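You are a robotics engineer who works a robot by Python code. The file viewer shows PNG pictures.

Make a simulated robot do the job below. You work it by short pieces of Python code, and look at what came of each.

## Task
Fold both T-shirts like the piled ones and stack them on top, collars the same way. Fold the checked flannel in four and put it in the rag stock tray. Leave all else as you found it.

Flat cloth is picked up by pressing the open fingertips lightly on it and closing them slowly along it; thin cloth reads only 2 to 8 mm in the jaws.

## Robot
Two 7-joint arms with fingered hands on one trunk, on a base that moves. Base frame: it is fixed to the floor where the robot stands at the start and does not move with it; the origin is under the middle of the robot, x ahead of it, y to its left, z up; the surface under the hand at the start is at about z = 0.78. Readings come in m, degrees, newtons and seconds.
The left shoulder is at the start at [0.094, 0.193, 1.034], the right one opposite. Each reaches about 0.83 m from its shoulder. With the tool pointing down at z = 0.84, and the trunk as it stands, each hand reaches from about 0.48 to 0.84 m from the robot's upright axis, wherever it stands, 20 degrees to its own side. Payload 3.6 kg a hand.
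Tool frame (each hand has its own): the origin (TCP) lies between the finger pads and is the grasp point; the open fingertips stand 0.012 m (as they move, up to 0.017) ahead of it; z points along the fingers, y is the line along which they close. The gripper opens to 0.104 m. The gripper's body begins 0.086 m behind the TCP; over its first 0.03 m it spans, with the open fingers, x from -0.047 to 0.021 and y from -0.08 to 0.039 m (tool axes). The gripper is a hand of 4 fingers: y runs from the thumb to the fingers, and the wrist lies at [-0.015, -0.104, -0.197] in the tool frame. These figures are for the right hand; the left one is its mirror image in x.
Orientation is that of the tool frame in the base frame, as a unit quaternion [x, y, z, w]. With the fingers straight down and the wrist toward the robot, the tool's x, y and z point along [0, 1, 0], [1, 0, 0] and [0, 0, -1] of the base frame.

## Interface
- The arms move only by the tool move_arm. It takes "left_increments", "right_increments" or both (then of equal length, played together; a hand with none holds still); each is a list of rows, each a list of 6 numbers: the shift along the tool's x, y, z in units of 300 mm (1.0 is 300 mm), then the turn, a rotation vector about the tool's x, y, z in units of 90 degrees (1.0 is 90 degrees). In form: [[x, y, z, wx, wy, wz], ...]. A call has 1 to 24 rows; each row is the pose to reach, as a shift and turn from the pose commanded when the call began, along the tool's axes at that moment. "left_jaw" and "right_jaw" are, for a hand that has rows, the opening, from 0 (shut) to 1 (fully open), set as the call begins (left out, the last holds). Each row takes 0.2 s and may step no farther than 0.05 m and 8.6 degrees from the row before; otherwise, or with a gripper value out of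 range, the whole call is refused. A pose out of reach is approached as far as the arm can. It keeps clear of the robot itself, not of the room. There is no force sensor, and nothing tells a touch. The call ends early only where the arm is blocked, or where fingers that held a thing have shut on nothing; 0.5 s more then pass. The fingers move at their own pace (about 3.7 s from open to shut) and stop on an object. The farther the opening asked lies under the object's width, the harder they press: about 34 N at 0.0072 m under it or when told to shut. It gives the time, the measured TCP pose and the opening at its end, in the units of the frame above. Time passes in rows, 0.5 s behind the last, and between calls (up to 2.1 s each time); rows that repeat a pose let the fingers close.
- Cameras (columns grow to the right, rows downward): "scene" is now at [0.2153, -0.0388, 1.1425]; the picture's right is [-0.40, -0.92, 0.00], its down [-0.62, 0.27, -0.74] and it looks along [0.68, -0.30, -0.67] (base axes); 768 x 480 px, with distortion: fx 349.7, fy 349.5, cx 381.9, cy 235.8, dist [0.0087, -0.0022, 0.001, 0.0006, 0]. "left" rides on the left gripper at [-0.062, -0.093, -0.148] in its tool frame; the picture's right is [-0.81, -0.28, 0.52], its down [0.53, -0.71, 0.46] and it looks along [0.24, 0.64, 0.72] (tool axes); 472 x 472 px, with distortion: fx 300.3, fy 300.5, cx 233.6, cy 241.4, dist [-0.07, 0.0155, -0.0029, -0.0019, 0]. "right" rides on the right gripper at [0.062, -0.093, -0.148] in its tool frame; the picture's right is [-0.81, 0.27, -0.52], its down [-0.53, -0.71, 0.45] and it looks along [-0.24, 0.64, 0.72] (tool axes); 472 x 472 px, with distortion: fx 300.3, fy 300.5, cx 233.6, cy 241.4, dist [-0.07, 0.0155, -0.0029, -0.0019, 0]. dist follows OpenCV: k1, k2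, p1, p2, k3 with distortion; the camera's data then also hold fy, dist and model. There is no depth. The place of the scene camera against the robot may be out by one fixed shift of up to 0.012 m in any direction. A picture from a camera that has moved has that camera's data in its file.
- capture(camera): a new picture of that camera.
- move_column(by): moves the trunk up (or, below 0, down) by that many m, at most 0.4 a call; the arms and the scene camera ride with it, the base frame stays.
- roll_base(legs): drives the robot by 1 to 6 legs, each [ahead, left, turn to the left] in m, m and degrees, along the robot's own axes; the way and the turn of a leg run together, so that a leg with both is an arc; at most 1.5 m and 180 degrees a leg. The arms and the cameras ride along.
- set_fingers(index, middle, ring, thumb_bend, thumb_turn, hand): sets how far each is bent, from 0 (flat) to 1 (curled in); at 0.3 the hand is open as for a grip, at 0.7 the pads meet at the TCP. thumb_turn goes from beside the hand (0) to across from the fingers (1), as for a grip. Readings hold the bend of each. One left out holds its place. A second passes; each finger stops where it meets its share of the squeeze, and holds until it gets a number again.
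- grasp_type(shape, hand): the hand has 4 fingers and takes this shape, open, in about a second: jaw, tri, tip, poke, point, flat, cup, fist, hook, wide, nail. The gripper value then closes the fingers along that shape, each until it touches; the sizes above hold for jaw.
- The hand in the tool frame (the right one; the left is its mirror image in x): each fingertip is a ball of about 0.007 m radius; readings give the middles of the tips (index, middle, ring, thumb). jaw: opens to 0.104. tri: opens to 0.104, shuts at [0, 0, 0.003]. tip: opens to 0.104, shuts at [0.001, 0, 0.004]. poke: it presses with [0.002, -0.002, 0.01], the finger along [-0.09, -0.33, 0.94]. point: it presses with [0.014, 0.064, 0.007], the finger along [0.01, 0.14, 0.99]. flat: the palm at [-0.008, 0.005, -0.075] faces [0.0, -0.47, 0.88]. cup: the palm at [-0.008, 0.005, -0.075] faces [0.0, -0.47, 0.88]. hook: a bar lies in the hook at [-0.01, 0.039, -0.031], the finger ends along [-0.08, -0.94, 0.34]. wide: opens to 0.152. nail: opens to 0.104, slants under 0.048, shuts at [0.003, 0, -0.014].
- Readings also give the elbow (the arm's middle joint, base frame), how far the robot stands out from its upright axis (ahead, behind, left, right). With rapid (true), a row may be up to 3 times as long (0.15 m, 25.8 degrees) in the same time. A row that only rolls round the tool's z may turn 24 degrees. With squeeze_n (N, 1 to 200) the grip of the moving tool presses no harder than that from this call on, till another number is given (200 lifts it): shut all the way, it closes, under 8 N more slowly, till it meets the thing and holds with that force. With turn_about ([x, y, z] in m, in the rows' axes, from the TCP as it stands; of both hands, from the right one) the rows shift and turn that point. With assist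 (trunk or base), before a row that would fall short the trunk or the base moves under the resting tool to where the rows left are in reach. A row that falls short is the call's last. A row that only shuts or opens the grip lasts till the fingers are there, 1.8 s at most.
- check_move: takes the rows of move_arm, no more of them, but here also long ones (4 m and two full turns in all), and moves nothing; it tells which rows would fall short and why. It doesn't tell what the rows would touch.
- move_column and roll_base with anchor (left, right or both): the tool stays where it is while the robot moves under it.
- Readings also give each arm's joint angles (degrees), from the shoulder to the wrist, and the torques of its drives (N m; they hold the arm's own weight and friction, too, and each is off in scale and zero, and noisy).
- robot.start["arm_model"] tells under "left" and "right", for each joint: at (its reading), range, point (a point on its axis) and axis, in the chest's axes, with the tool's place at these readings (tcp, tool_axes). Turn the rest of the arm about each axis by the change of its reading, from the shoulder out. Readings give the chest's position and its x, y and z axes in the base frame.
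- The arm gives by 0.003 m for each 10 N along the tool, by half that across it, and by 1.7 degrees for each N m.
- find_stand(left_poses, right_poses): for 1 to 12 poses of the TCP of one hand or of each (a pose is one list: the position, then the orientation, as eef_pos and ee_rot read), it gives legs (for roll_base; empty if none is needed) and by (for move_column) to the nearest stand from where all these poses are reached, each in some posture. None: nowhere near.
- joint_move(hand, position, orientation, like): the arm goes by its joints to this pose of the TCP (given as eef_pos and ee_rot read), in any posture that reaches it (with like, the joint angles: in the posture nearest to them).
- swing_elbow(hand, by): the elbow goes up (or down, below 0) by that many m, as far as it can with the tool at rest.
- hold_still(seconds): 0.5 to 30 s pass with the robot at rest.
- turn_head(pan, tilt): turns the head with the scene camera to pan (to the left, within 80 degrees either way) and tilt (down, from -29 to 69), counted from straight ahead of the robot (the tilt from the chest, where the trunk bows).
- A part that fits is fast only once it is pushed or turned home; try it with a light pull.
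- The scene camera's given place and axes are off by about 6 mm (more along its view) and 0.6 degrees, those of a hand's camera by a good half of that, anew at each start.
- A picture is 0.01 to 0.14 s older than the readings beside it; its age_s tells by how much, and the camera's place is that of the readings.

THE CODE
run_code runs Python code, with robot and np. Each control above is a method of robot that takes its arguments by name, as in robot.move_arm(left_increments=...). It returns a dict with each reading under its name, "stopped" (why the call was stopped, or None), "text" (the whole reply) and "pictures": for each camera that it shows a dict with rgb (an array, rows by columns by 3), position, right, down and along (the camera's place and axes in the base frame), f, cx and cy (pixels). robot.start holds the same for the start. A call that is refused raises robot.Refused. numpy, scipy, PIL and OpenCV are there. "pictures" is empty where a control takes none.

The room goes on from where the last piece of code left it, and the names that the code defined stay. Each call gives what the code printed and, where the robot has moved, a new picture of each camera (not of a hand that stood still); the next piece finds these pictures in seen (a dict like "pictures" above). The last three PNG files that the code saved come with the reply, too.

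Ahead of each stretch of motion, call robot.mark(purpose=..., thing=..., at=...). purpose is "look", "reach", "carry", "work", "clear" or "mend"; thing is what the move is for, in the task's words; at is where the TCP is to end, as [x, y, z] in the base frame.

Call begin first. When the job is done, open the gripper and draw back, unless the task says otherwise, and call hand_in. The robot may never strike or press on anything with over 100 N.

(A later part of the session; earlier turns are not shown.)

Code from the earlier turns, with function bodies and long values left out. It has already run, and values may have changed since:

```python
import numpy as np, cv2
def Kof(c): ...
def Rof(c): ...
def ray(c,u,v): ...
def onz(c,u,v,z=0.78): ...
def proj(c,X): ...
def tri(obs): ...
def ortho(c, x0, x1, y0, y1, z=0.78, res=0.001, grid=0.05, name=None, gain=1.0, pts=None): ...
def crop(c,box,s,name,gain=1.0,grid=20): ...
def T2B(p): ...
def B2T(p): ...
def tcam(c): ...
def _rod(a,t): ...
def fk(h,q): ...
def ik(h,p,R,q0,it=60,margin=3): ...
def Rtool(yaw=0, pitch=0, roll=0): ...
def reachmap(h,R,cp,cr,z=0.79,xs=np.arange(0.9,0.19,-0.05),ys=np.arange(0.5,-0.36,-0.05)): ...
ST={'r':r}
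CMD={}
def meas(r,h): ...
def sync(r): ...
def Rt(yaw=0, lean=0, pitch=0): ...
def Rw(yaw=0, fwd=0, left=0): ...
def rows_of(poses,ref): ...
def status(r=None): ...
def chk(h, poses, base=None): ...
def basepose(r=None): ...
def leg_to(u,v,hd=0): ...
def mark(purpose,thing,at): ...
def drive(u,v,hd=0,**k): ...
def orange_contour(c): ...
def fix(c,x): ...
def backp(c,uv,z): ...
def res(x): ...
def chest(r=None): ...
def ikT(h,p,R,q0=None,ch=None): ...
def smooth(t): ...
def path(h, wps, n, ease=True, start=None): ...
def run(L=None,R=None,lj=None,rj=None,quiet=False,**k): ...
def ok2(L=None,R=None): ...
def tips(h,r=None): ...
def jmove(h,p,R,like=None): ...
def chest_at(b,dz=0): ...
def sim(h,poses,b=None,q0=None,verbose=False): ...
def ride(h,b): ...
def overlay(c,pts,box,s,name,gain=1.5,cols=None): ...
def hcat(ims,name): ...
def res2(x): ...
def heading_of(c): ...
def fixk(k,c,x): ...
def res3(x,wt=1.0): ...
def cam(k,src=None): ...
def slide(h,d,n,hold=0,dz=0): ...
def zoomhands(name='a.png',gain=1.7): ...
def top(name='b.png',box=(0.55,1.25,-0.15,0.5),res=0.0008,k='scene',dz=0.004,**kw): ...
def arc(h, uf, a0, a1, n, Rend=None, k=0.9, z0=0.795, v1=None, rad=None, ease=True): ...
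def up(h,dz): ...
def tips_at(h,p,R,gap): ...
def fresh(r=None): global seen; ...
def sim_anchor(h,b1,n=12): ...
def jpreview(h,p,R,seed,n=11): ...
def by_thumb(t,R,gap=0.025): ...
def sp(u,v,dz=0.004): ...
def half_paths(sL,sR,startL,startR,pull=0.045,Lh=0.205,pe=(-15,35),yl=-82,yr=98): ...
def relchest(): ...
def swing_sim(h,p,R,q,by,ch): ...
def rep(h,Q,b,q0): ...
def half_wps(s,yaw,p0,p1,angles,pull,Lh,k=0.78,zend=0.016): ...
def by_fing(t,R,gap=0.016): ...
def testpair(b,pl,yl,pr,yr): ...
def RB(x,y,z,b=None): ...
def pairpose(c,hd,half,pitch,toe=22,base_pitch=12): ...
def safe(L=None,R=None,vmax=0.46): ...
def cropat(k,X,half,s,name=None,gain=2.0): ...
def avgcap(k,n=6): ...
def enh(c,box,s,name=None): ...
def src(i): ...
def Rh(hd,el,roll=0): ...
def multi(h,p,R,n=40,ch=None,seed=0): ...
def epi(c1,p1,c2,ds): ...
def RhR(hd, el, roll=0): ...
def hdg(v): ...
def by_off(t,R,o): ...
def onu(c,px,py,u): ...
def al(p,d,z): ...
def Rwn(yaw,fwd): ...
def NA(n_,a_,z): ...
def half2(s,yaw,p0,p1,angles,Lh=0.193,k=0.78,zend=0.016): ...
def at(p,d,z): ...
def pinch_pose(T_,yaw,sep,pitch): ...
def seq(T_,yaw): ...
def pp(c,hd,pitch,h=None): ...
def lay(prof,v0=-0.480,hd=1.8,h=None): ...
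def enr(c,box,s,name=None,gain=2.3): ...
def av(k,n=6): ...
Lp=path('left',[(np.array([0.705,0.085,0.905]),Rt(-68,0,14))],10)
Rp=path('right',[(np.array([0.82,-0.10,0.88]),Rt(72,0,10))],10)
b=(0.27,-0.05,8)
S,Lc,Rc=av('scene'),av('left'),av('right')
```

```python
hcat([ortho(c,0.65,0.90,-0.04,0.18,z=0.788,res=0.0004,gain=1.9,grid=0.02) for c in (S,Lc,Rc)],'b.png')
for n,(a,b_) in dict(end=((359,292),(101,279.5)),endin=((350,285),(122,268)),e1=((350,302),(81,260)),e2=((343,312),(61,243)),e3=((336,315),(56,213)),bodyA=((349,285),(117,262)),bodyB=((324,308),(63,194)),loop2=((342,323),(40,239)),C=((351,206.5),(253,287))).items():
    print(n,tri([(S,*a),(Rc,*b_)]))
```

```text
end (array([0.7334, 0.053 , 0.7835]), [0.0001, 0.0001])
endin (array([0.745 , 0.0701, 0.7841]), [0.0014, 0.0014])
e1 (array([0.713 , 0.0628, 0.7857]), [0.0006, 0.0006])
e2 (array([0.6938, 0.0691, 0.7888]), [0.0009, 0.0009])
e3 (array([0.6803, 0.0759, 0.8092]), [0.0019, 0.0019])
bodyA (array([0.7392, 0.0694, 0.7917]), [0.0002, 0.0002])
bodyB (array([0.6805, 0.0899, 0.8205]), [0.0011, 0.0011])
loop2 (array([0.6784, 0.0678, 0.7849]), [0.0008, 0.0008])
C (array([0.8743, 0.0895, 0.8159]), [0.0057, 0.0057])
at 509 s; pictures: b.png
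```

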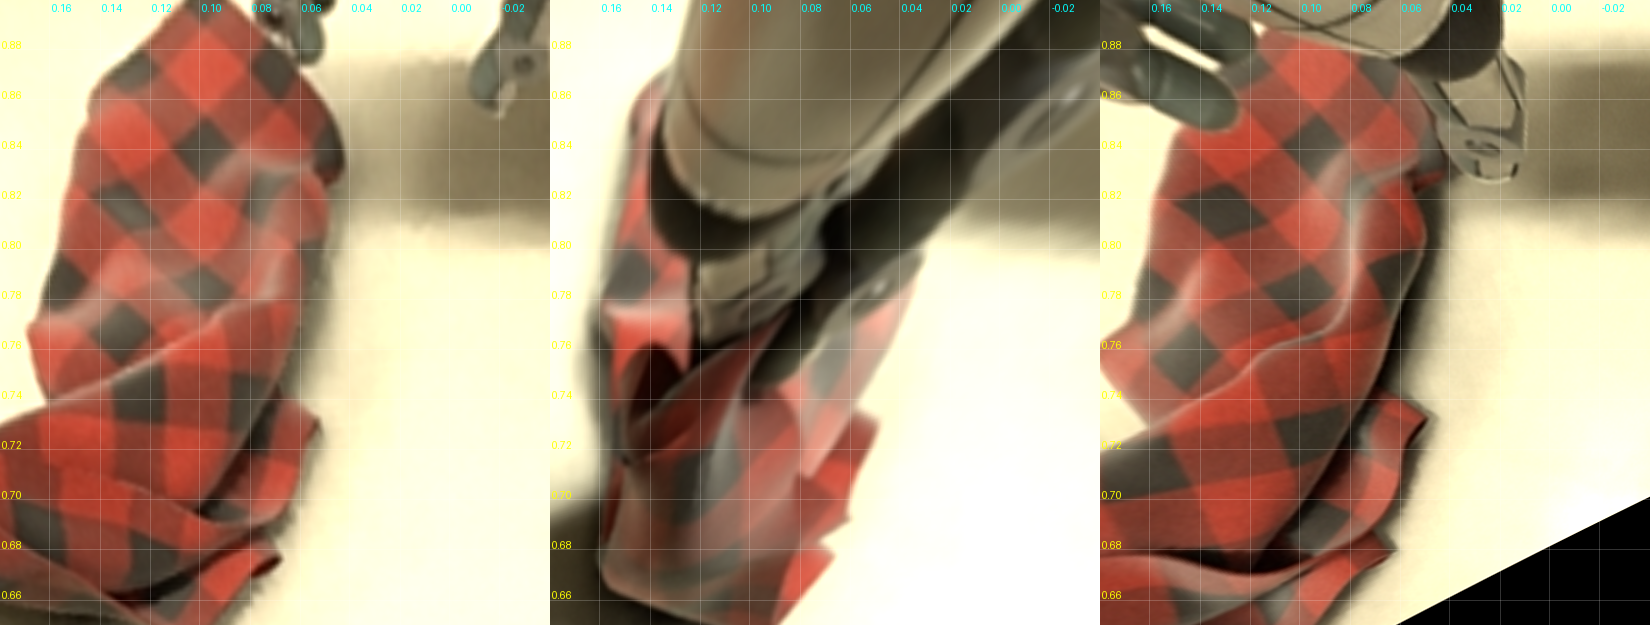

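```python
Cc=onz(S,351,206.5,0.782); print(Cc,onz(S,322,222,0.782),onz(S,374,232,0.782))
yaw=14; R=Rt(yaw,0,0); e=R[:,1]
F=Cc-0.013*np.array([np.cos(np.radians(3)),np.sin(np.radians(3)),0])
p=F-e*0.028+R[:,0]*0.0025; p[2]=0.7905
print(tips_at('right',p,R,0.042).round(4))
Rp=path('right',[(p+[-0.003,-0.003,0.045],R),(p,R)],12)
rep('right',Rp,None,None)
mark('reach','checked flannel, far corner',p)
if safe(None,Rp):
    run(None,Rp,rj=0.40); print(tips('right'))
fresh(); enr(cam('right'),(130,180,330,400),4,'a.png',gain=2.0)
```

```text
[0.9141 0.1003 0.782 ] [0.869  0.1452 0.782 ] [0.8574 0.0481 0.782 ]
[[0.8991 0.1078 0.7865]
 [0.9032 0.0913 0.7865]
 [0.9071 0.0758 0.7905]
 [0.8462 0.0885 0.7875]]
r err 0.000 elbow maxv [ 0.64 -0.2   1.  ] minz [ 0.64 -0.2   1.  ] q4 70..96 q6 -75..-51 q2 6..36 end [ 90.   6. -74.  71.  27. -70.  60.]
t 511.4 stopped None base [ 0.2713 -0.0479] 7.5 chest z 1.1605
left [0.662  0.18   0.9056] err [-0.0006  0.0009  0.0001] ang 0.1 gap 0.0 elbow [0.35 0.45 1.07] q [56.3, 74.2, -35.1, 123.3, 102.4, -47.6, -37.7]
right [0.8729 0.0968 0.7923] err [-0.0005  0.0016  0.0018] ang 0.1 gap 0.0426 elbow [ 0.64 -0.2   1.  ] q [88.4, 6.1, -72.4, 71.1, 25.6, -70.3, 58.4]
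[[0.8977 0.109  0.7885]
 [0.9024 0.0924 0.7898]
 [0.9066 0.0776 0.792 ]
 [0.8461 0.0903 0.7891]]
at 511 s; pictures: scene, right, a.png
```

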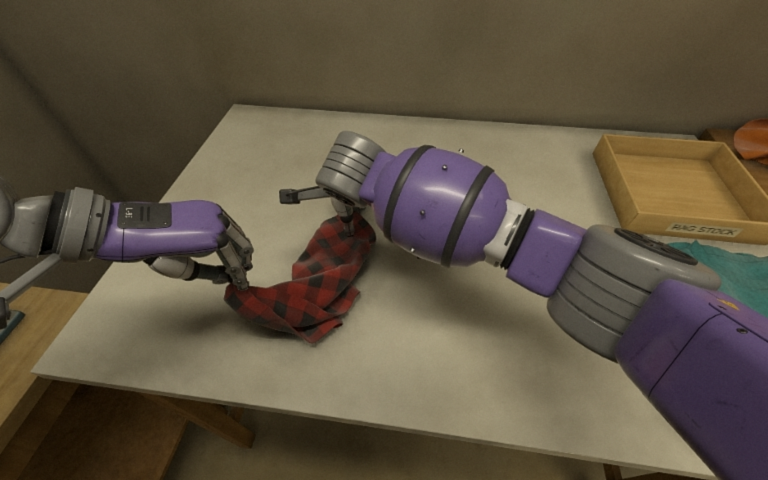

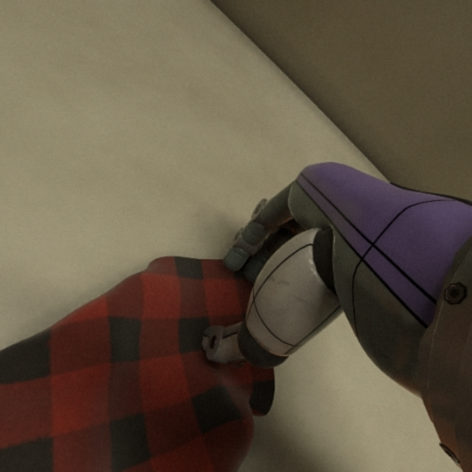

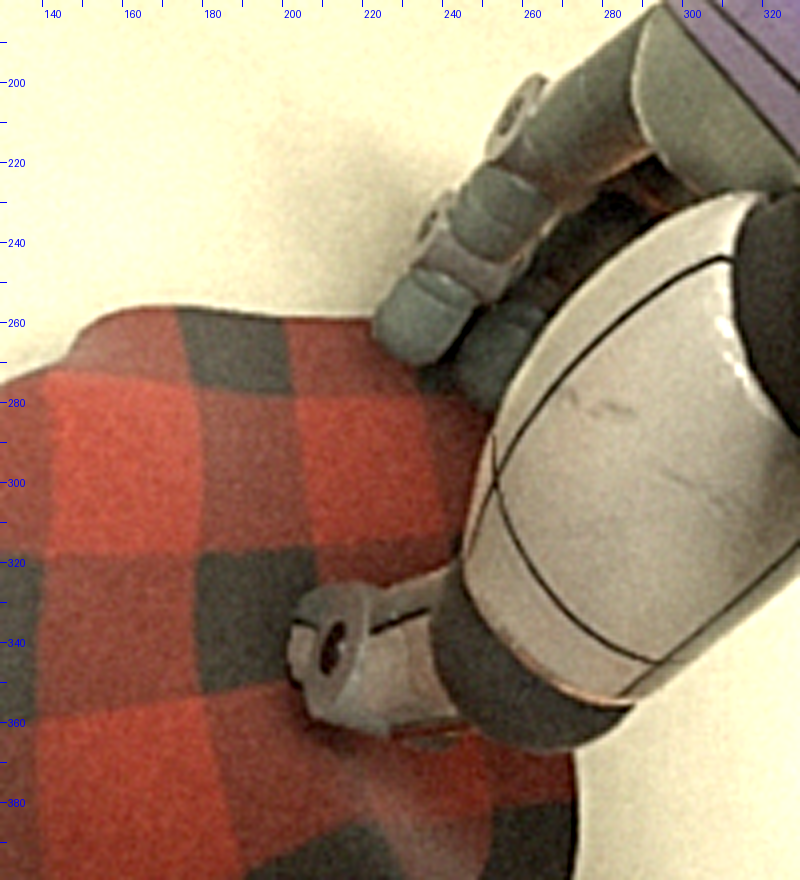

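```python
run(None,slide('right',0.004,6,3,dz=-0.0005),rj=0); print(tips('right'),ST['r']['right_fingertips'])
fresh(); enr(cam('right'),(130,180,330,400),4,'a.png',gain=2.0)
```

```text
t 515.4 stopped None base [ 0.2712 -0.0479] 7.5 chest z 1.1605
left [0.6617 0.1798 0.9056] err [-0.0009  0.0008  0.0001] ang 0.1 gap 0.0 elbow [0.35 0.45 1.07] q [56.3, 74.2, -35.1, 123.3, 102.5, -47.6, -37.7]
right [0.8766 0.0979 0.7925] err [-0.0006  0.0017  0.0025] ang 0.2 gap 0.0 elbow [ 0.64 -0.2   1.  ] q [88.7, 5.5, -72.2, 69.7, 25.8, -69.6, 57.8]
[[0.8776 0.1061 0.7885]
 [0.8818 0.089  0.7885]
 [0.8837 0.0709 0.7922]
 [0.8711 0.0953 0.7893]] [[0.0077, 0.0029, 0.004], [-0.0099, 0.0028, 0.004], [-0.0279, 0.0003, 0.0002], [-0.0012, -0.006, 0.0032]]
at 515 s; pictures: scene, right, a.png
```

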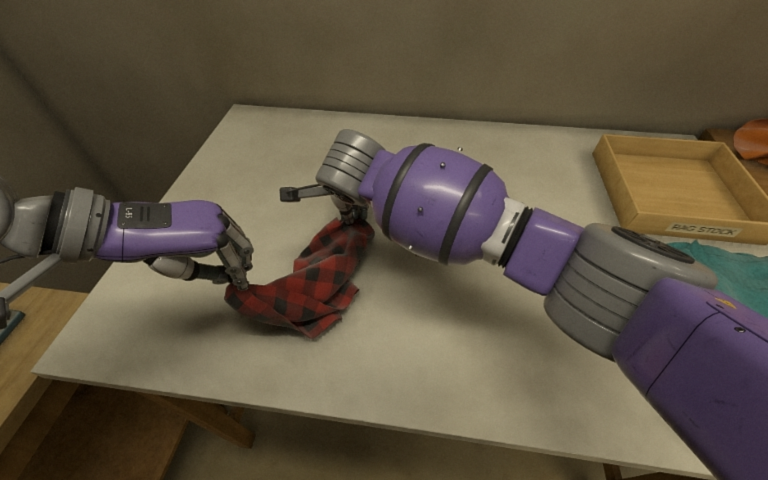

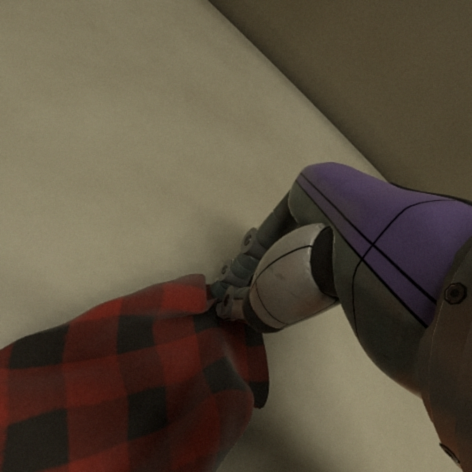

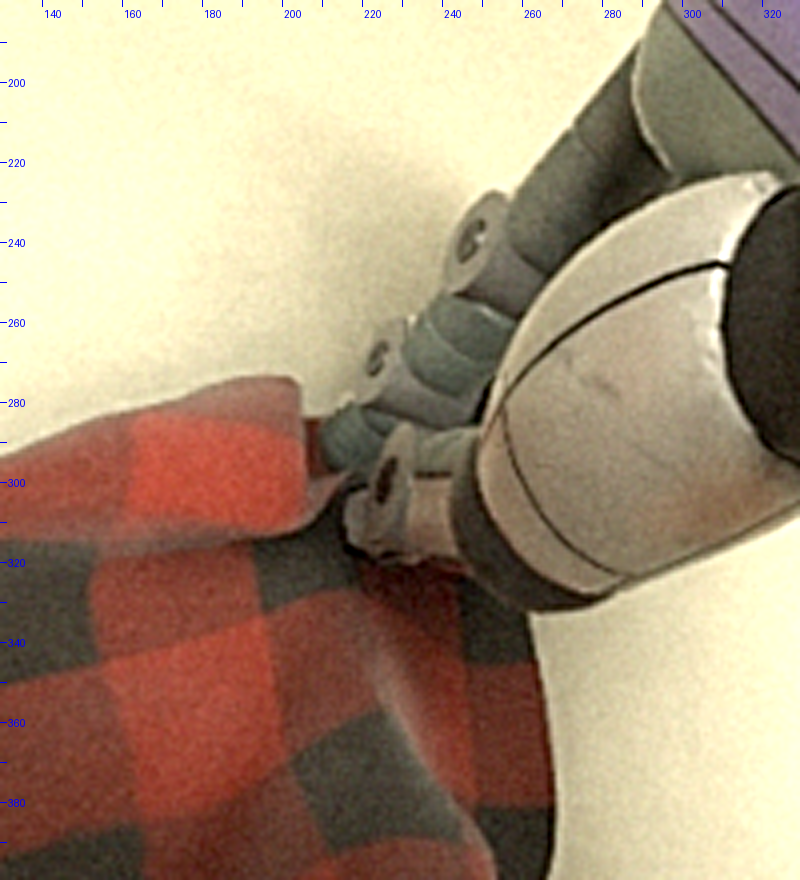

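```python
Rp=path('right',[(np.array([0.865,0.075,0.85]),Rt(16,0,3)),(np.array([0.83,0.0,0.90]),Rt(22,0,8))],8)
mark('work','checked flannel, spread it',Rp[-1][0])
if safe(None,Rp): run(None,Rp)
```

```text
t 517.3 stopped None base [ 0.2712 -0.0479] 7.5 chest z 1.1605
left [0.662  0.1799 0.9054] err [-0.0006  0.0008 -0.0001] ang 0.0 gap 0.0 elbow [0.35 0.45 1.07] q [56.3, 74.2, -35.1, 123.3, 102.5, -47.6, -37.7]
right [0.8291 0.0006 0.9003] err [-0.0009  0.0006  0.0003] ang 0.2 gap 0.0 elbow [ 0.64 -0.34  1.02] q [90.2, 31.2, -67.8, 110.9, 30.9, -78.5, 56.7]
at 517 s; pictures: scene, right
```

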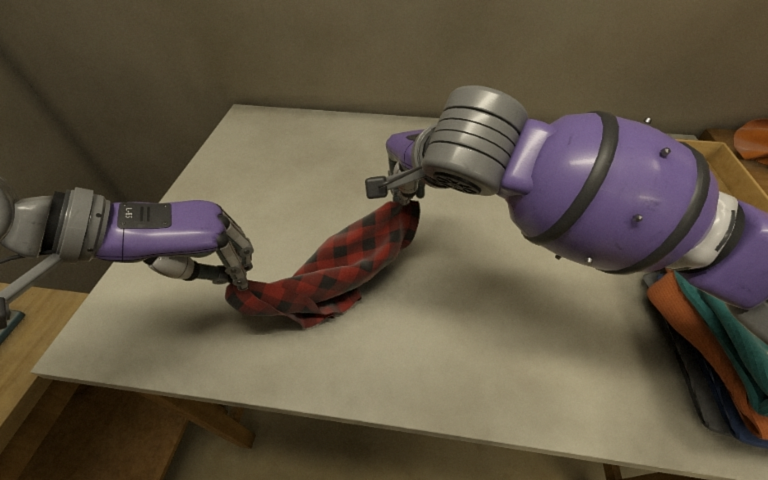

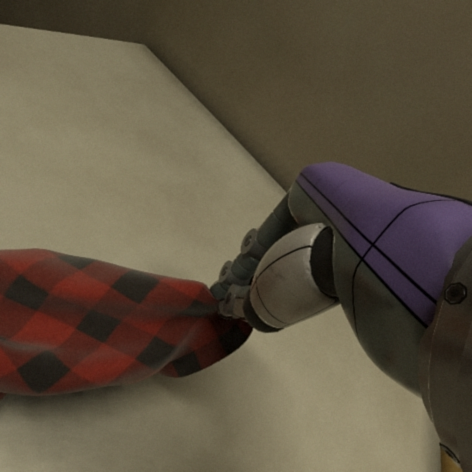

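```python
hd=7.5
Lp=path('left',[(RB(0.50,0.17,0.99),Rt(-50,0,16)),(RB(0.66,0.15,1.07),Rt(-38,0,18))],16)
Rp=path('right',[(RB(0.59,-0.09,0.99),Rt(28,0,13)),(RB(0.66,-0.172,1.07),Rt(38,0,18))],16)
print([round(np.linalg.norm(a[0]-b_[0]),3) for a,b_ in zip(Lp,Rp)])
rep('left',Lp,None,None); rep('right',Rp,None,None)
mark('work','checked flannel, spread it',Rp[-1][0])
if safe(Lp,Rp): run(Lp,Rp)
fresh(); enr(cam('scene'),(230,0,540,250),4,'a.png',gain=2.0)
```

```text
[np.float64(0.246), np.float64(0.247), np.float64(0.249), np.float64(0.252), np.float64(0.256), np.float64(0.261), np.float64(0.266), np.float64(0.272), np.float64(0.279), np.float64(0.286), np.float64(0.293), np.float64(0.301), np.float64(0.308), np.float64(0.314), np.float64(0.319), np.float64(0.322)]
l err 0.000 elbow maxv [0.35 0.45 1.07] minz [0.43 0.43 1.06] q4 79..122 q6 -67..-48 q2 38..73 end [101.  39. -42.  80.  81. -68. -16.]
r err 0.000 elbow maxv [ 0.64 -0.34  1.03] minz [ 0.64 -0.34  1.03] q4 89..113 q6 -78..-60 q2 32..46 end [104.  46. -53.  90.  72. -61.   7.]
t 521.1 stopped None base [ 0.2713 -0.0479] 7.5 chest z 1.1603
left [0.9051 0.1881 1.0701] err [-0.0009  0.0011  0.0001] ang 0.2 gap 0.0 elbow [0.54 0.36 1.09] q [100.7, 38.8, -42.3, 79.9, 81.5, -67.9, -16.0]
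right [ 0.9475 -0.1305  1.0706] err [-0.0005  0.0017  0.0006] ang 0.5 gap 0.0 elbow [ 0.62 -0.41  1.11] q [104.9, 46.5, -53.8, 89.9, 71.9, -60.3, 7.4]
at 521 s; pictures: scene, right, left, a.png
```

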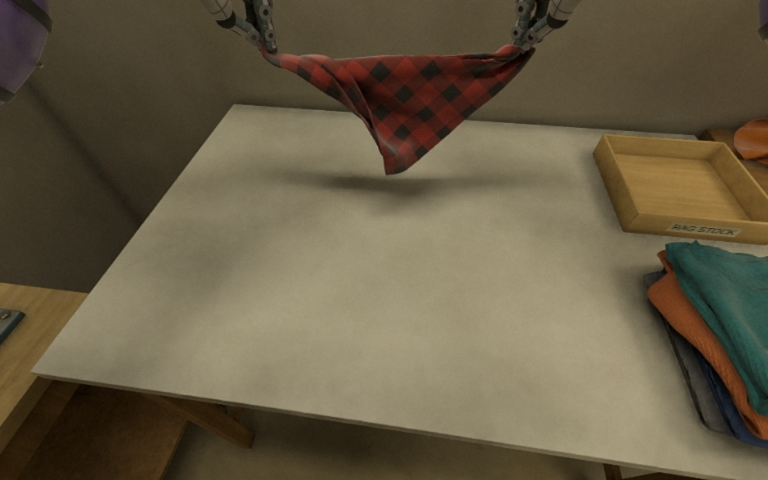

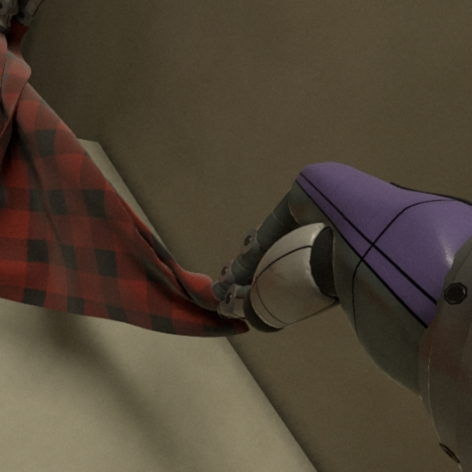

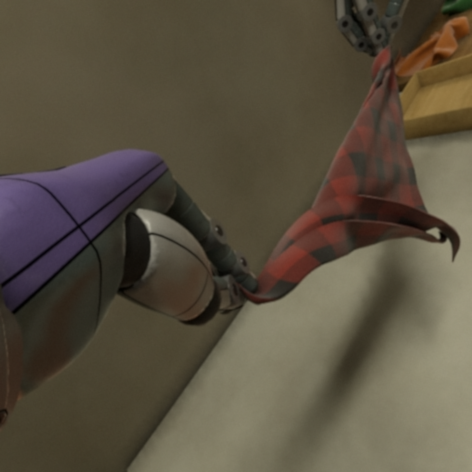

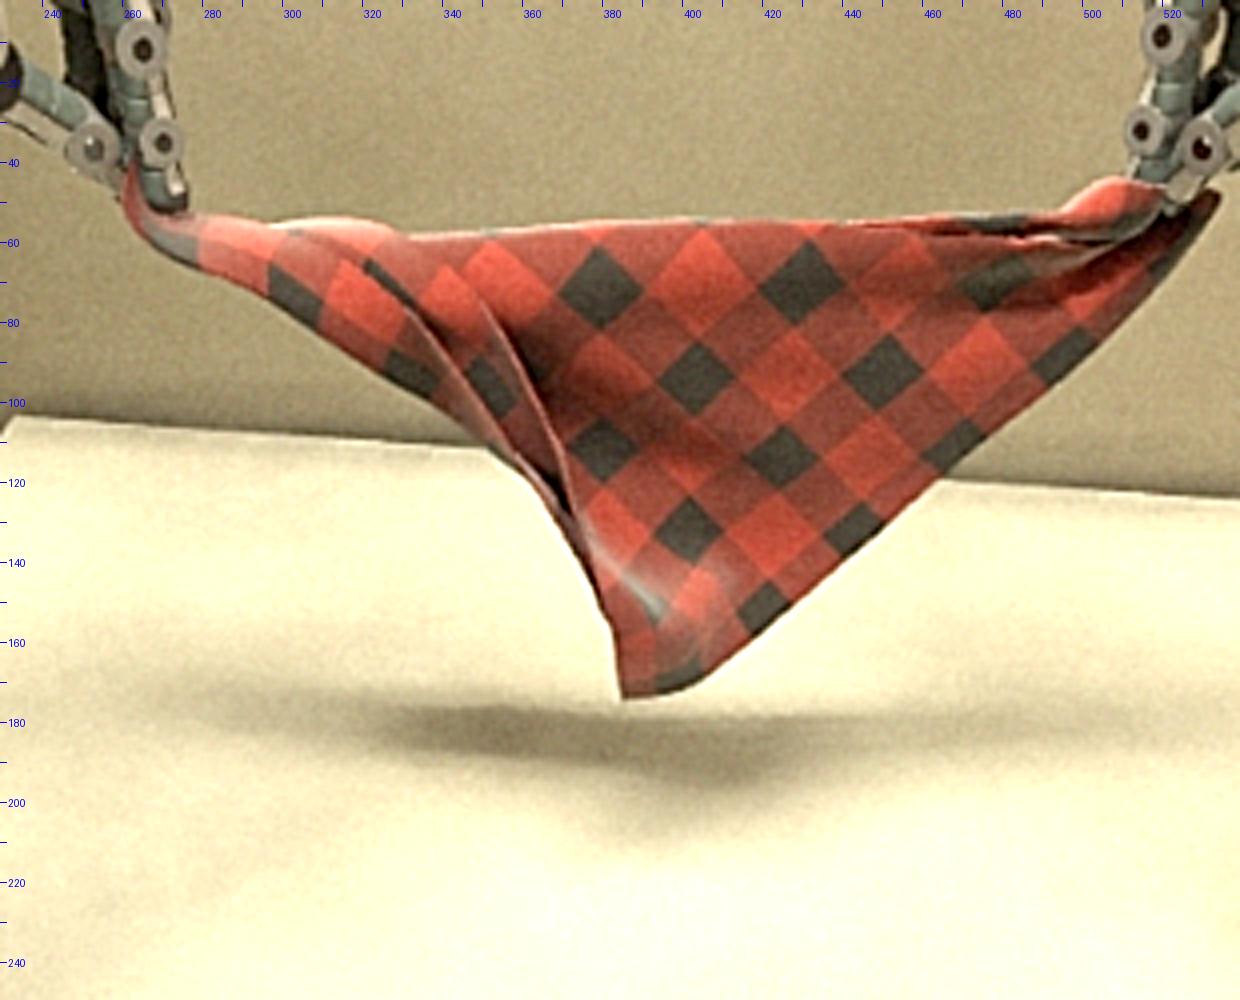

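```python
S,Lc,Rc=av('scene'),av('left'),av('right')
enr(Lc,(300,120,472,300),6,'a.png',gain=2.4); enr(S,(330,90,460,200),7,'b.png',gain=2.2)
for n,p_ in dict(t1=(453,262),t1b=(459,238),t2=(441,238)).items():
    print(n); epi(Lc,p_,S,[0.30,0.33,0.36,0.39,0.42])
```

```text
t1
   0.3 [0.851 0.055 0.945] [367. 160.]
   0.33 [0.86  0.038 0.922] [380. 170.]
   0.36 [0.869 0.021 0.899] [392. 179.]
   0.39 [0.878 0.004 0.875] [403. 187.]
   0.42 [ 0.886 -0.013  0.852] [413. 195.]
t1b
   0.3 [0.85  0.038 0.957] [378. 155.]
   0.33 [0.858 0.02  0.935] [392. 164.]
   0.36 [0.867 0.001 0.913] [405. 174.]
   0.39 [ 0.875 -0.017  0.891] [416. 182.]
   0.42 [ 0.884 -0.036  0.869] [427. 190.]
t2
   0.3 [0.862 0.042 0.959] [377. 148.]
   0.33 [0.872 0.024 0.938] [390. 157.]
   0.36 [0.881 0.005 0.916] [403. 166.]
   0.39 [ 0.891 -0.013  0.894] [414. 174.]
   0.42 [ 0.901 -0.031  0.872] [425. 181.]
at 522 s; pictures: a.png, b.png
```

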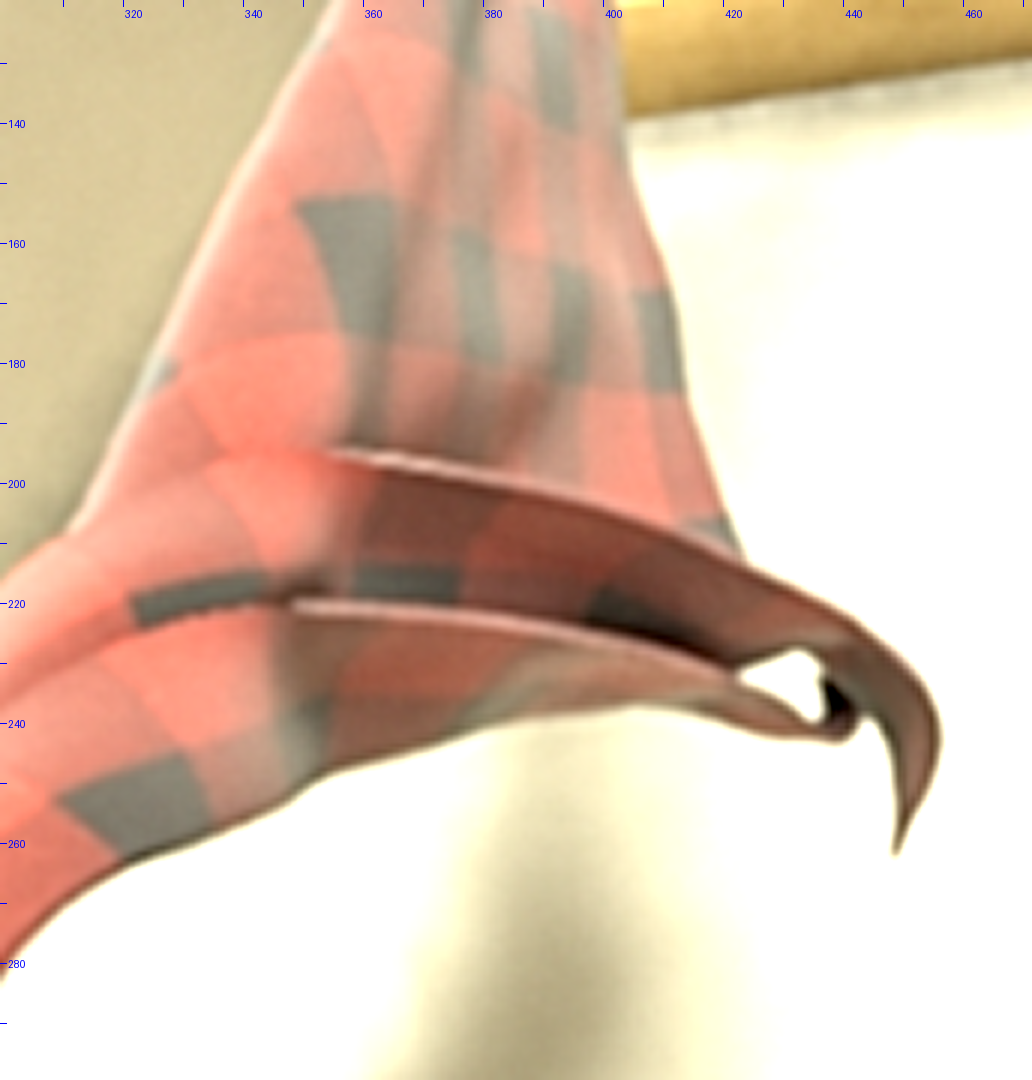

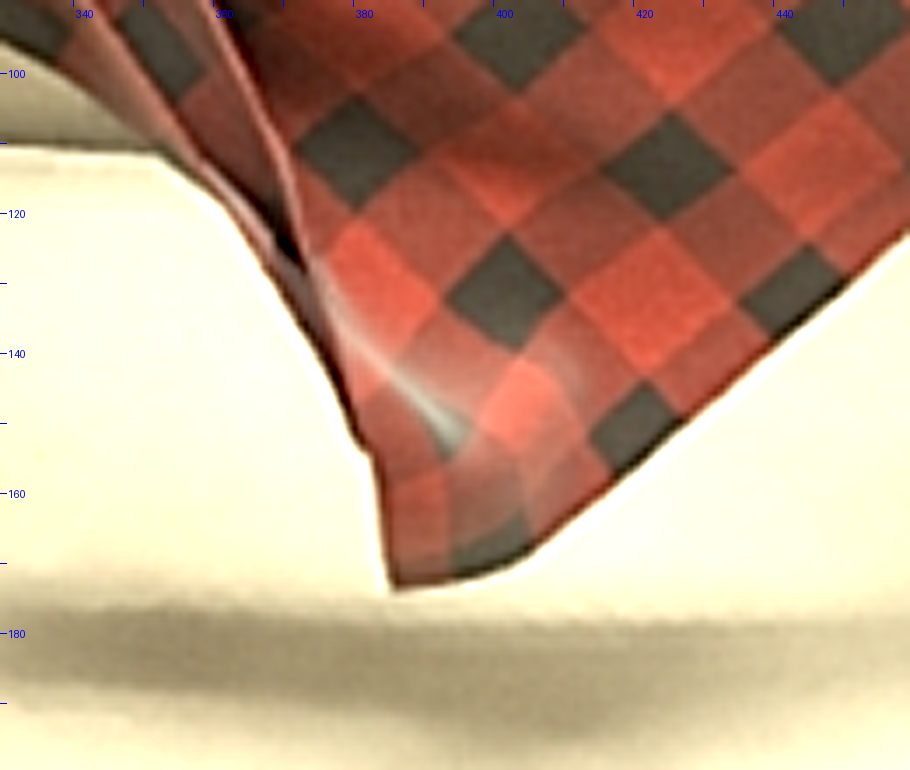

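```python
def two(x,z,pit,yl=0.15,yr=-0.172,a=-38,b=38): return (RB(x,yl,z),Rt(a,0,pit)),(RB(x,yr,z),Rt(b,0,pit))
W=[two(0.55,1.0,16),two(0.51,0.955,14),two(0.515,0.932,14)]
Lp=path('left',[w[0] for w in W],11); Rp=path('right',[w[1] for w in W],11)
W=[two(0.60,0.885,13),two(0.67,0.84,11),two(0.715,0.815,10)]
Lp+=path('left',[w[0] for w in W],12,start=Lp[-1]); Rp+=path('right',[w[1] for w in W],12,start=Rp[-1])
rep('left',Lp,None,None); rep('right',Rp,None,None)
mark('work','checked flannel, spread it',Rp[-1][0])
if safe(Lp,Rp): run(Lp,Rp)
S,Lc,Rc=av('scene'),av('left'),av('right')
enr(S,(250,150,540,350),4,'a.png',gain=2.0)
```

```text
l err 0.000 elbow maxv [0.42 0.43 1.05] minz [0.52 0.34 1.01] q4 40..119 q6 -67..-51 q2 21..60 end [ 90.  21. -48.  41.  83. -51. -48.]
r err 0.000 elbow maxv [ 0.64 -0.33  1.03] minz [ 0.63 -0.35  1.03] q4 56..126 q6 -60..-39 q2 30..68 end [ 91.  31. -64.  56.  75. -39. -15.]
t 527.2 stopped None base [ 0.2712 -0.0479] 7.5 chest z 1.1603
left [0.9601 0.1944 0.8155] err [-0.0004  0.0003  0.0005] ang 0.4 gap 0.0 elbow [0.57 0.28 1.02] q [90.1, 21.1, -46.0, 40.4, 82.3, -52.2, -49.0]
right [ 1.0027 -0.1236  0.8151] err [0.0001 0.0014 0.0001] ang 0.2 gap 0.0 elbow [ 0.64 -0.33  1.03] q [90.6, 30.6, -62.6, 56.2, 74.7, -39.3, -15.5]
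at 527 s; pictures: scene, right, left, a.png
```

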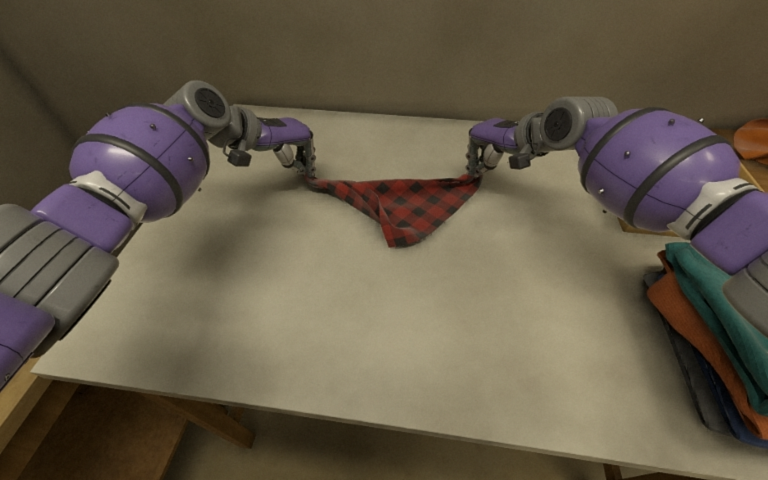

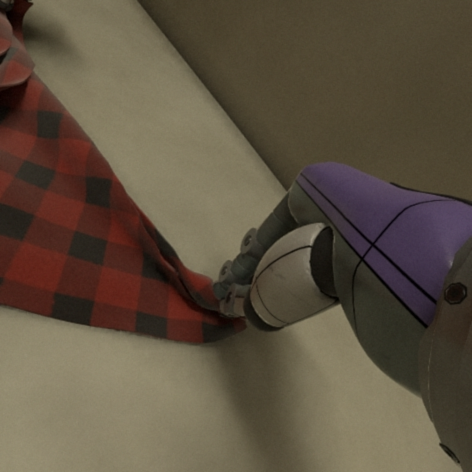

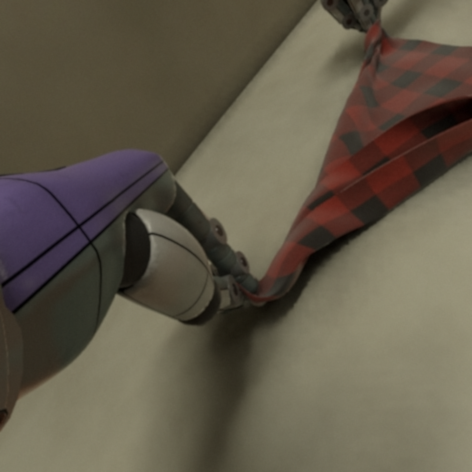

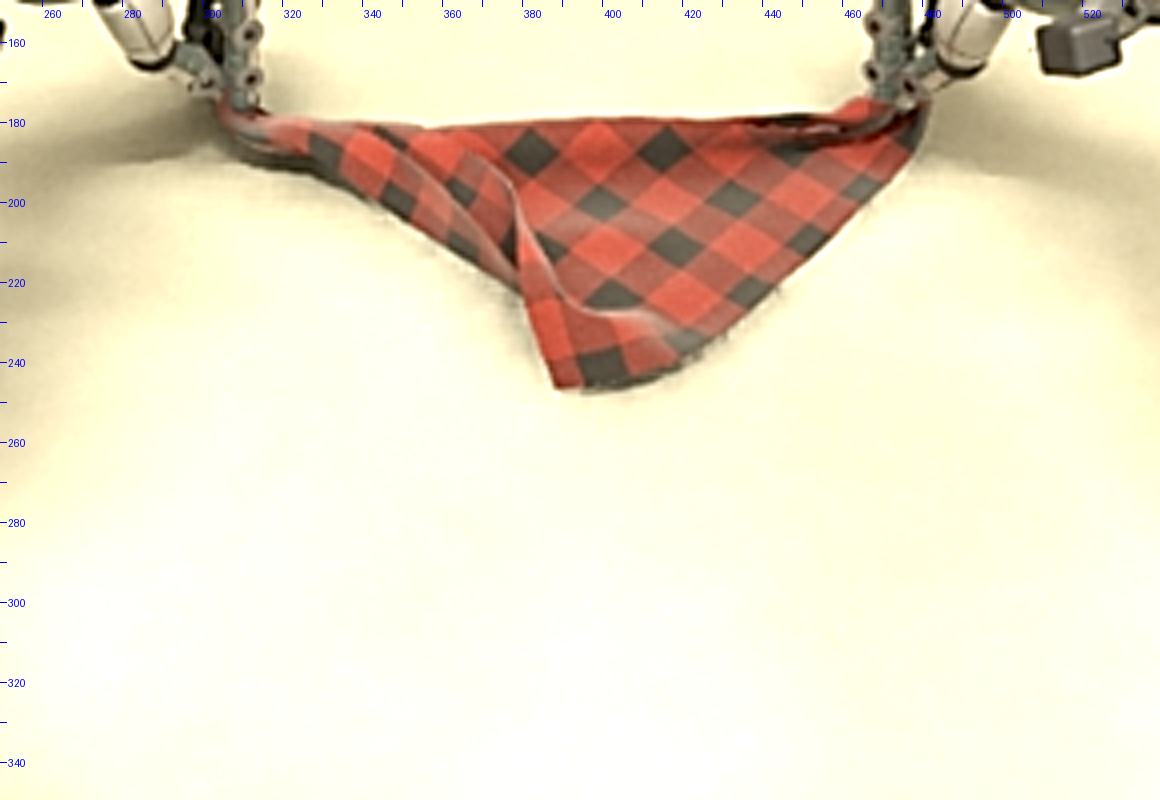

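```python
Bc=onz(S,388,246.5,0.783); print(Bc)
p,R=CMD['left']
mark('clear','checked flannel, first corner',p+[0,0.01,0.05])
Lp=[(p+np.array([0,0.001,-0.001])*(i+1),R) for i in range(6)]
run(Lp,lj=0.40); print(ST['r']['left_finger_gap'])
if ST['r']['left_finger_gap']>0.03:
    t=(np.array([Bc[0]-0.01,Bc[1]+0.05,0.87]),Rt(-25,0,5))
    Lp=path('left',[(p+[-0.01,0.012,0.06],R),t],13)
    rep('left',Lp,None,None)
    mark('reach','checked flannel, next corner',t[0])
    if safe(Lp): run(Lp)
S,Lc,Rc=av('scene'),av('left'),av('right')
enr(S,(250,130,540,330),4,'a.png',gain=2.0); enr(Lc,(220,120,472,380),4,'b.png',gain=2.2)
```

```text
[0.8274 0.0204 0.783 ]
t 529.0 stopped None base [ 0.2712 -0.0479] 7.5 chest z 1.1603
left [0.9601 0.2011 0.8086] err [-0.0004  0.001  -0.0004] ang 0.2 gap 0.0409 elbow [0.58 0.28 1.02] q [90.0, 20.6, -45.3, 38.1, 83.0, -52.0, -51.5]
right [ 1.0025 -0.1237  0.8152] err [-0.0001  0.0014  0.0002] ang 0.3 gap 0.0 elbow [ 0.64 -0.33  1.03] q [90.6, 30.7, -62.7, 56.4, 74.5, -39.3, -15.3]
0.0409
l err 0.000 elbow maxv [0.52 0.35 1.01] minz [0.52 0.34 0.99] q4 40..106 q6 -67..-52 q2 21..36 end [ 80.  35. -56. 107.  43. -68.  27.]
t 532.1 stopped None base [ 0.2712 -0.0479] 7.5 chest z 1.16
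left [0.8172 0.0713 0.8698] err [-0.0002  0.0009 -0.0002] ang 0.3 gap 0.0412 elbow [0.52 0.34 0.99] q [80.8, 35.2, -57.1, 106.7, 43.3, -67.2, 27.4]
right [ 1.0025 -0.1237  0.8151] err [-0.0001  0.0014  0.0001] ang 0.3 gap 0.0 elbow [ 0.64 -0.33  1.03] q [90.6, 30.7, -62.7, 56.4, 74.4, -39.3, -15.3]
at 532 s; pictures: scene, left, a.png, b.png
```

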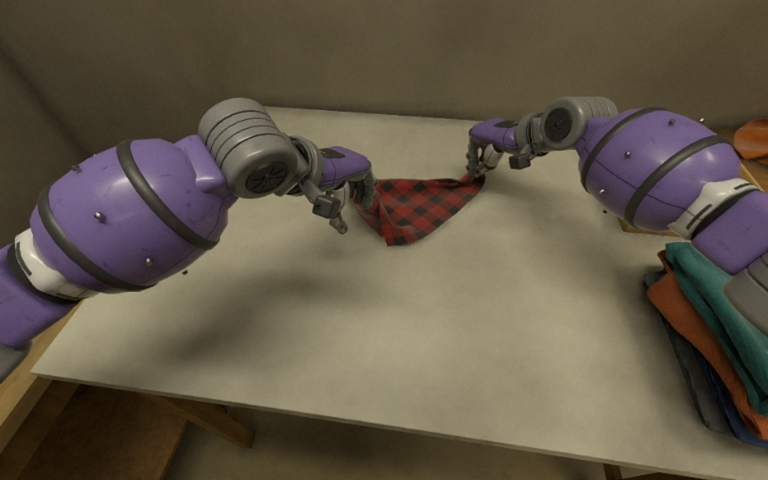

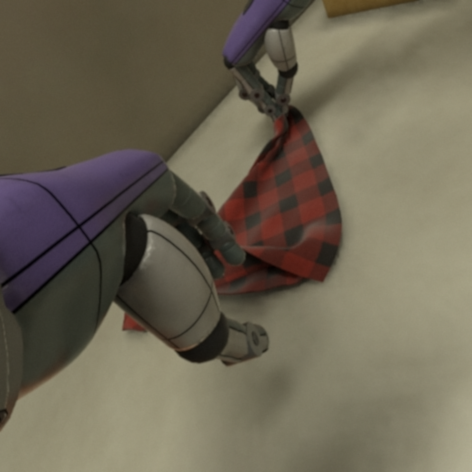

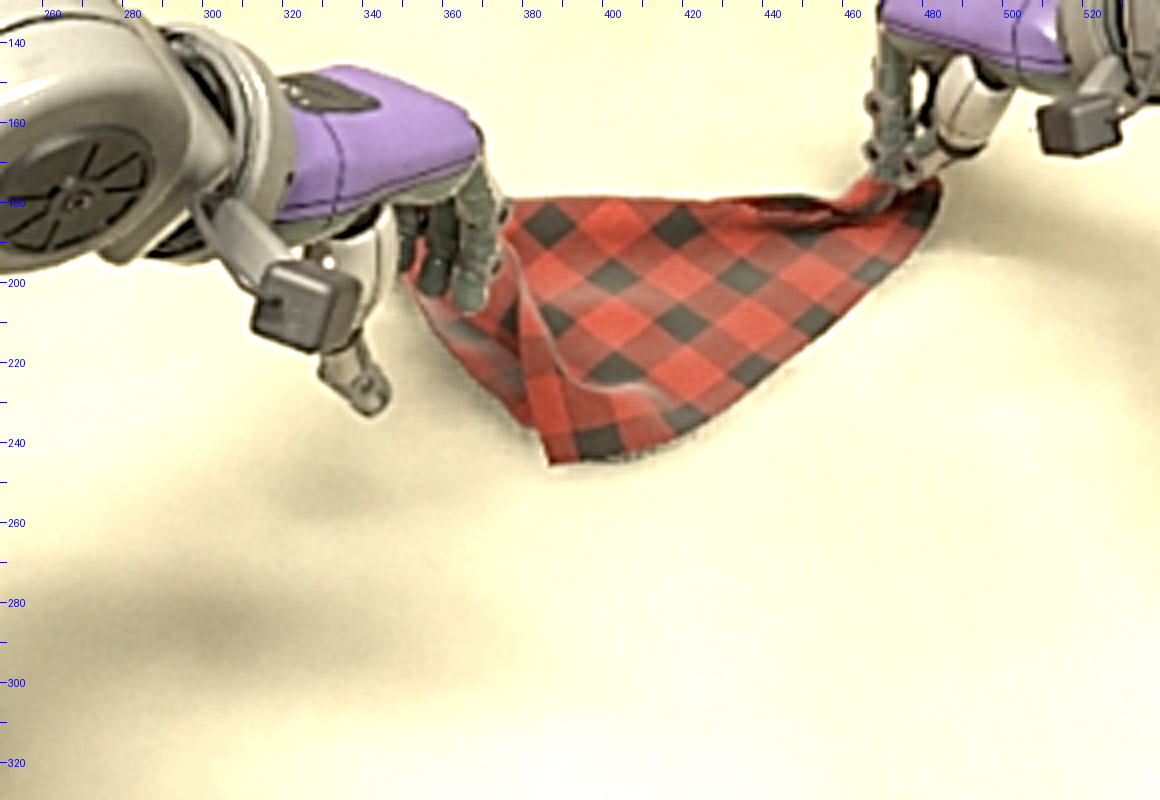

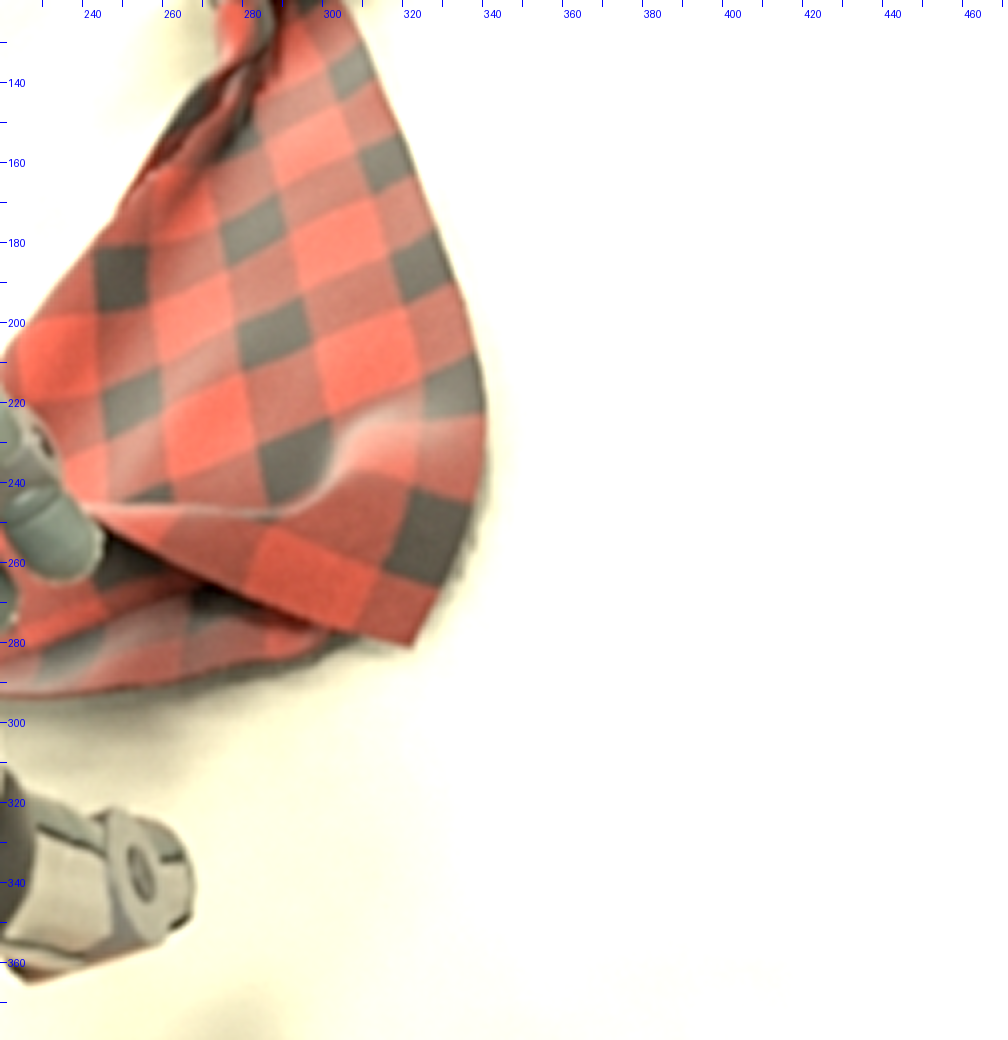

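```python
enr(S,(345,180,445,255),10,'a.png',gain=2.0)
for n,p_ in dict(tip=(322.5,281),e1=(307,276.5),e2=(279,267),e3=(257,256),e4=(241,248),r1=(286,251),r2=(313,261),k1=(322,242),k2=(338,245.5),k3=(328,267),r3=(303,240),r4=(323,226),Dedge=(300,278),Dedge2=(265,288)).items():
    print(n); epi(Lc,p_,S,[0.26,0.275,0.29,0.305,0.32])
```

```text
tip
   0.26 [0.828 0.021 0.784] [388. 246.]
   0.275 [0.836 0.019 0.771] [389. 247.]
   0.29 [0.844 0.016 0.758] [391. 248.]
   0.305 [0.851 0.014 0.746] [393. 249.]
   0.32 [0.859 0.012 0.733] [395. 250.]
e1
   0.26 [0.839 0.026 0.79 ] [386. 238.]
   0.275 [0.847 0.024 0.777] [387. 239.]
   0.29 [0.855 0.022 0.765] [389. 240.]
   0.305 [0.864 0.02  0.753] [391. 241.]
   0.32 [0.872 0.018 0.74 ] [392. 242.]
e2
   0.26 [0.858 0.035 0.803] [382. 225.]
   0.275 [0.868 0.033 0.791] [384. 225.]
   0.29 [0.877 0.031 0.779] [385. 226.]
   0.305 [0.886 0.03  0.768] [387. 226.]
   0.32 [0.896 0.028 0.756] [388. 226.]
e3
   0.26 [0.874 0.039 0.816] [381. 212.]
   0.275 [0.884 0.038 0.805] [382. 213.]
   0.29 [0.895 0.037 0.794] [384. 213.]
   0.305 [0.905 0.035 0.783] [385. 213.]
   0.32 [0.915 0.034 0.772] [387. 213.]
e4
   0.26 [0.885 0.043 0.826] [379. 204.]
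   0.275 [0.896 0.042 0.816] [381. 203.]
   0.29 [0.907 0.041 0.805] [382. 203.]
   0.305 [0.918 0.039 0.795] [384. 203.]
   0.32 [0.928 0.038 0.785] [385. 203.]
r1
   0.26 [0.86  0.02  0.807] [390. 223.]
   0.275 [0.87  0.018 0.795] [392. 223.]
   0.29 [0.879 0.015 0.784] [394. 224.]
   0.305 [0.889 0.013 0.772] [396. 224.]
   0.32 [0.898 0.011 0.761] [398. 225.]
r2
   0.26 [0.841 0.013 0.794] [393. 237.]
   0.275 [0.85  0.01  0.782] [395. 238.]
   0.29 [0.858 0.007 0.77 ] [397. 238.]
   0.305 [0.866 0.004 0.757] [399. 239.]
   0.32 [0.875 0.002 0.745] [401. 240.]
k1
   0.26 [ 0.842 -0.004  0.799] [403. 235.]
   0.275 [ 0.851 -0.008  0.787] [406. 236.]
   0.29 [ 0.859 -0.011  0.776] [408. 237.]
   0.305 [ 0.868 -0.015  0.764] [410. 238.]
   0.32 [ 0.876 -0.019  0.752] [412. 238.]
k2
   0.26 [ 0.832 -0.009  0.794] [406. 242.]
   0.275 [ 0.839 -0.013  0.782] [408. 243.]
   0.29 [ 0.847 -0.017  0.77 ] [411. 244.]
   0.305 [ 0.855 -0.021  0.757] [413. 246.]
   0.32 [ 0.863 -0.026  0.745] [415. 246.]
k3
   0.26 [0.83  0.009 0.788] [395. 244.]
   0.275 [0.838 0.006 0.775] [397. 245.]
   0.29 [0.846 0.003 0.763] [399. 246.]
   0.305 [0.853 0.    0.75 ] [401. 247.]
   0.32 [ 0.861 -0.003  0.738] [402. 248.]
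r3
   0.26 [0.854 0.004 0.806] [399. 227.]
   0.275 [0.863 0.001 0.794] [402. 227.]
   0.29 [ 0.872 -0.002  0.783] [404. 228.]
   0.305 [ 0.881 -0.006  0.771] [406. 229.]
   0.32 [ 0.891 -0.009  0.76 ] [408. 229.]
r4
   0.26 [ 0.847 -0.014  0.806] [410. 231.]
   0.275 [ 0.855 -0.019  0.795] [413. 232.]
   0.29 [ 0.864 -0.023  0.783] [415. 233.]
   0.305 [ 0.873 -0.028  0.772] [418. 233.]
   0.32 [ 0.881 -0.032  0.761] [420. 234.]
Dedge
   0.26 [0.842 0.031 0.791] [383. 236.]
   0.275 [0.851 0.029 0.779] [385. 237.]
   0.29 [0.859 0.027 0.767] [386. 238.]
   0.305 [0.868 0.025 0.754] [388. 239.]
   0.32 [0.876 0.023 0.742] [389. 239.]
Dedge2
   0.26 [0.858 0.056 0.8  ] [370. 225.]
   0.275 [0.867 0.056 0.788] [371. 225.]
   0.29 [0.876 0.055 0.777] [372. 226.]
   0.305 [0.885 0.055 0.765] [373. 226.]
   0.32 [0.895 0.054 0.753] [374. 227.]
at 532 s; pictures: a.png
```

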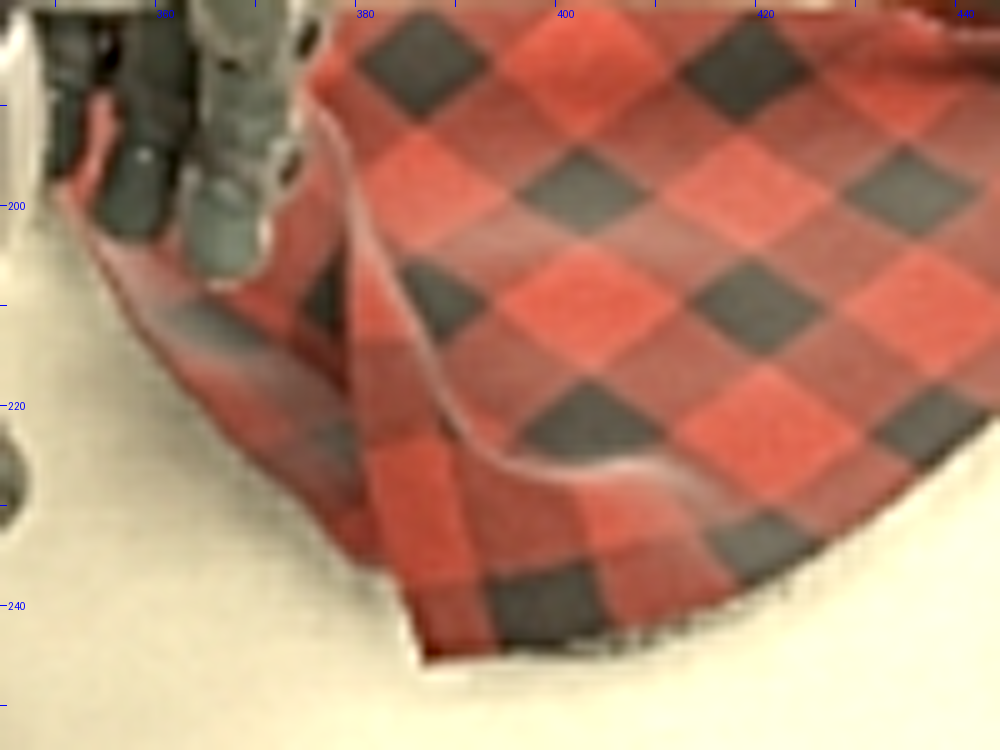

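```python
R=Rt(-12,0,25)
g0=by_thumb([0.8365,0.0115,0.7875],R,0.041); g1=by_thumb([0.785,-0.040,0.7875],R,0.041)
print(tips_at('left',*g0,0.041).round(4))
Lp=path('left',[(g0[0]+[0,0.003,0.03],R),g0],10)
Q=path('left',[g1],9,start=g0)
rep('left',Lp+Q,None,None)
mark('reach','checked flannel, next corner',g0[0])
if safe(Lp+Q):
    run(Lp); print(tips('left'))
    fresh(); enr(cam('left'),(180,180,400,400),4,'a.png',gain=2.2)
```

```text
[[ 0.8844 -0.0048  0.8098]
 [ 0.888   0.0118  0.8098]
 [ 0.8896  0.0278  0.8135]
 [ 0.8365  0.0115  0.7875]]
l err 0.000 elbow maxv [0.52 0.33 0.99] minz [0.47 0.24 0.89] q4 98..106 q6 -66..-52 q2 17..33 end [ 60.  18. -62. 106. -11. -61.  54.]
left LOW ELBOW [0.4736 0.2417 0.8932]
at 532 s; pictures: scene
```

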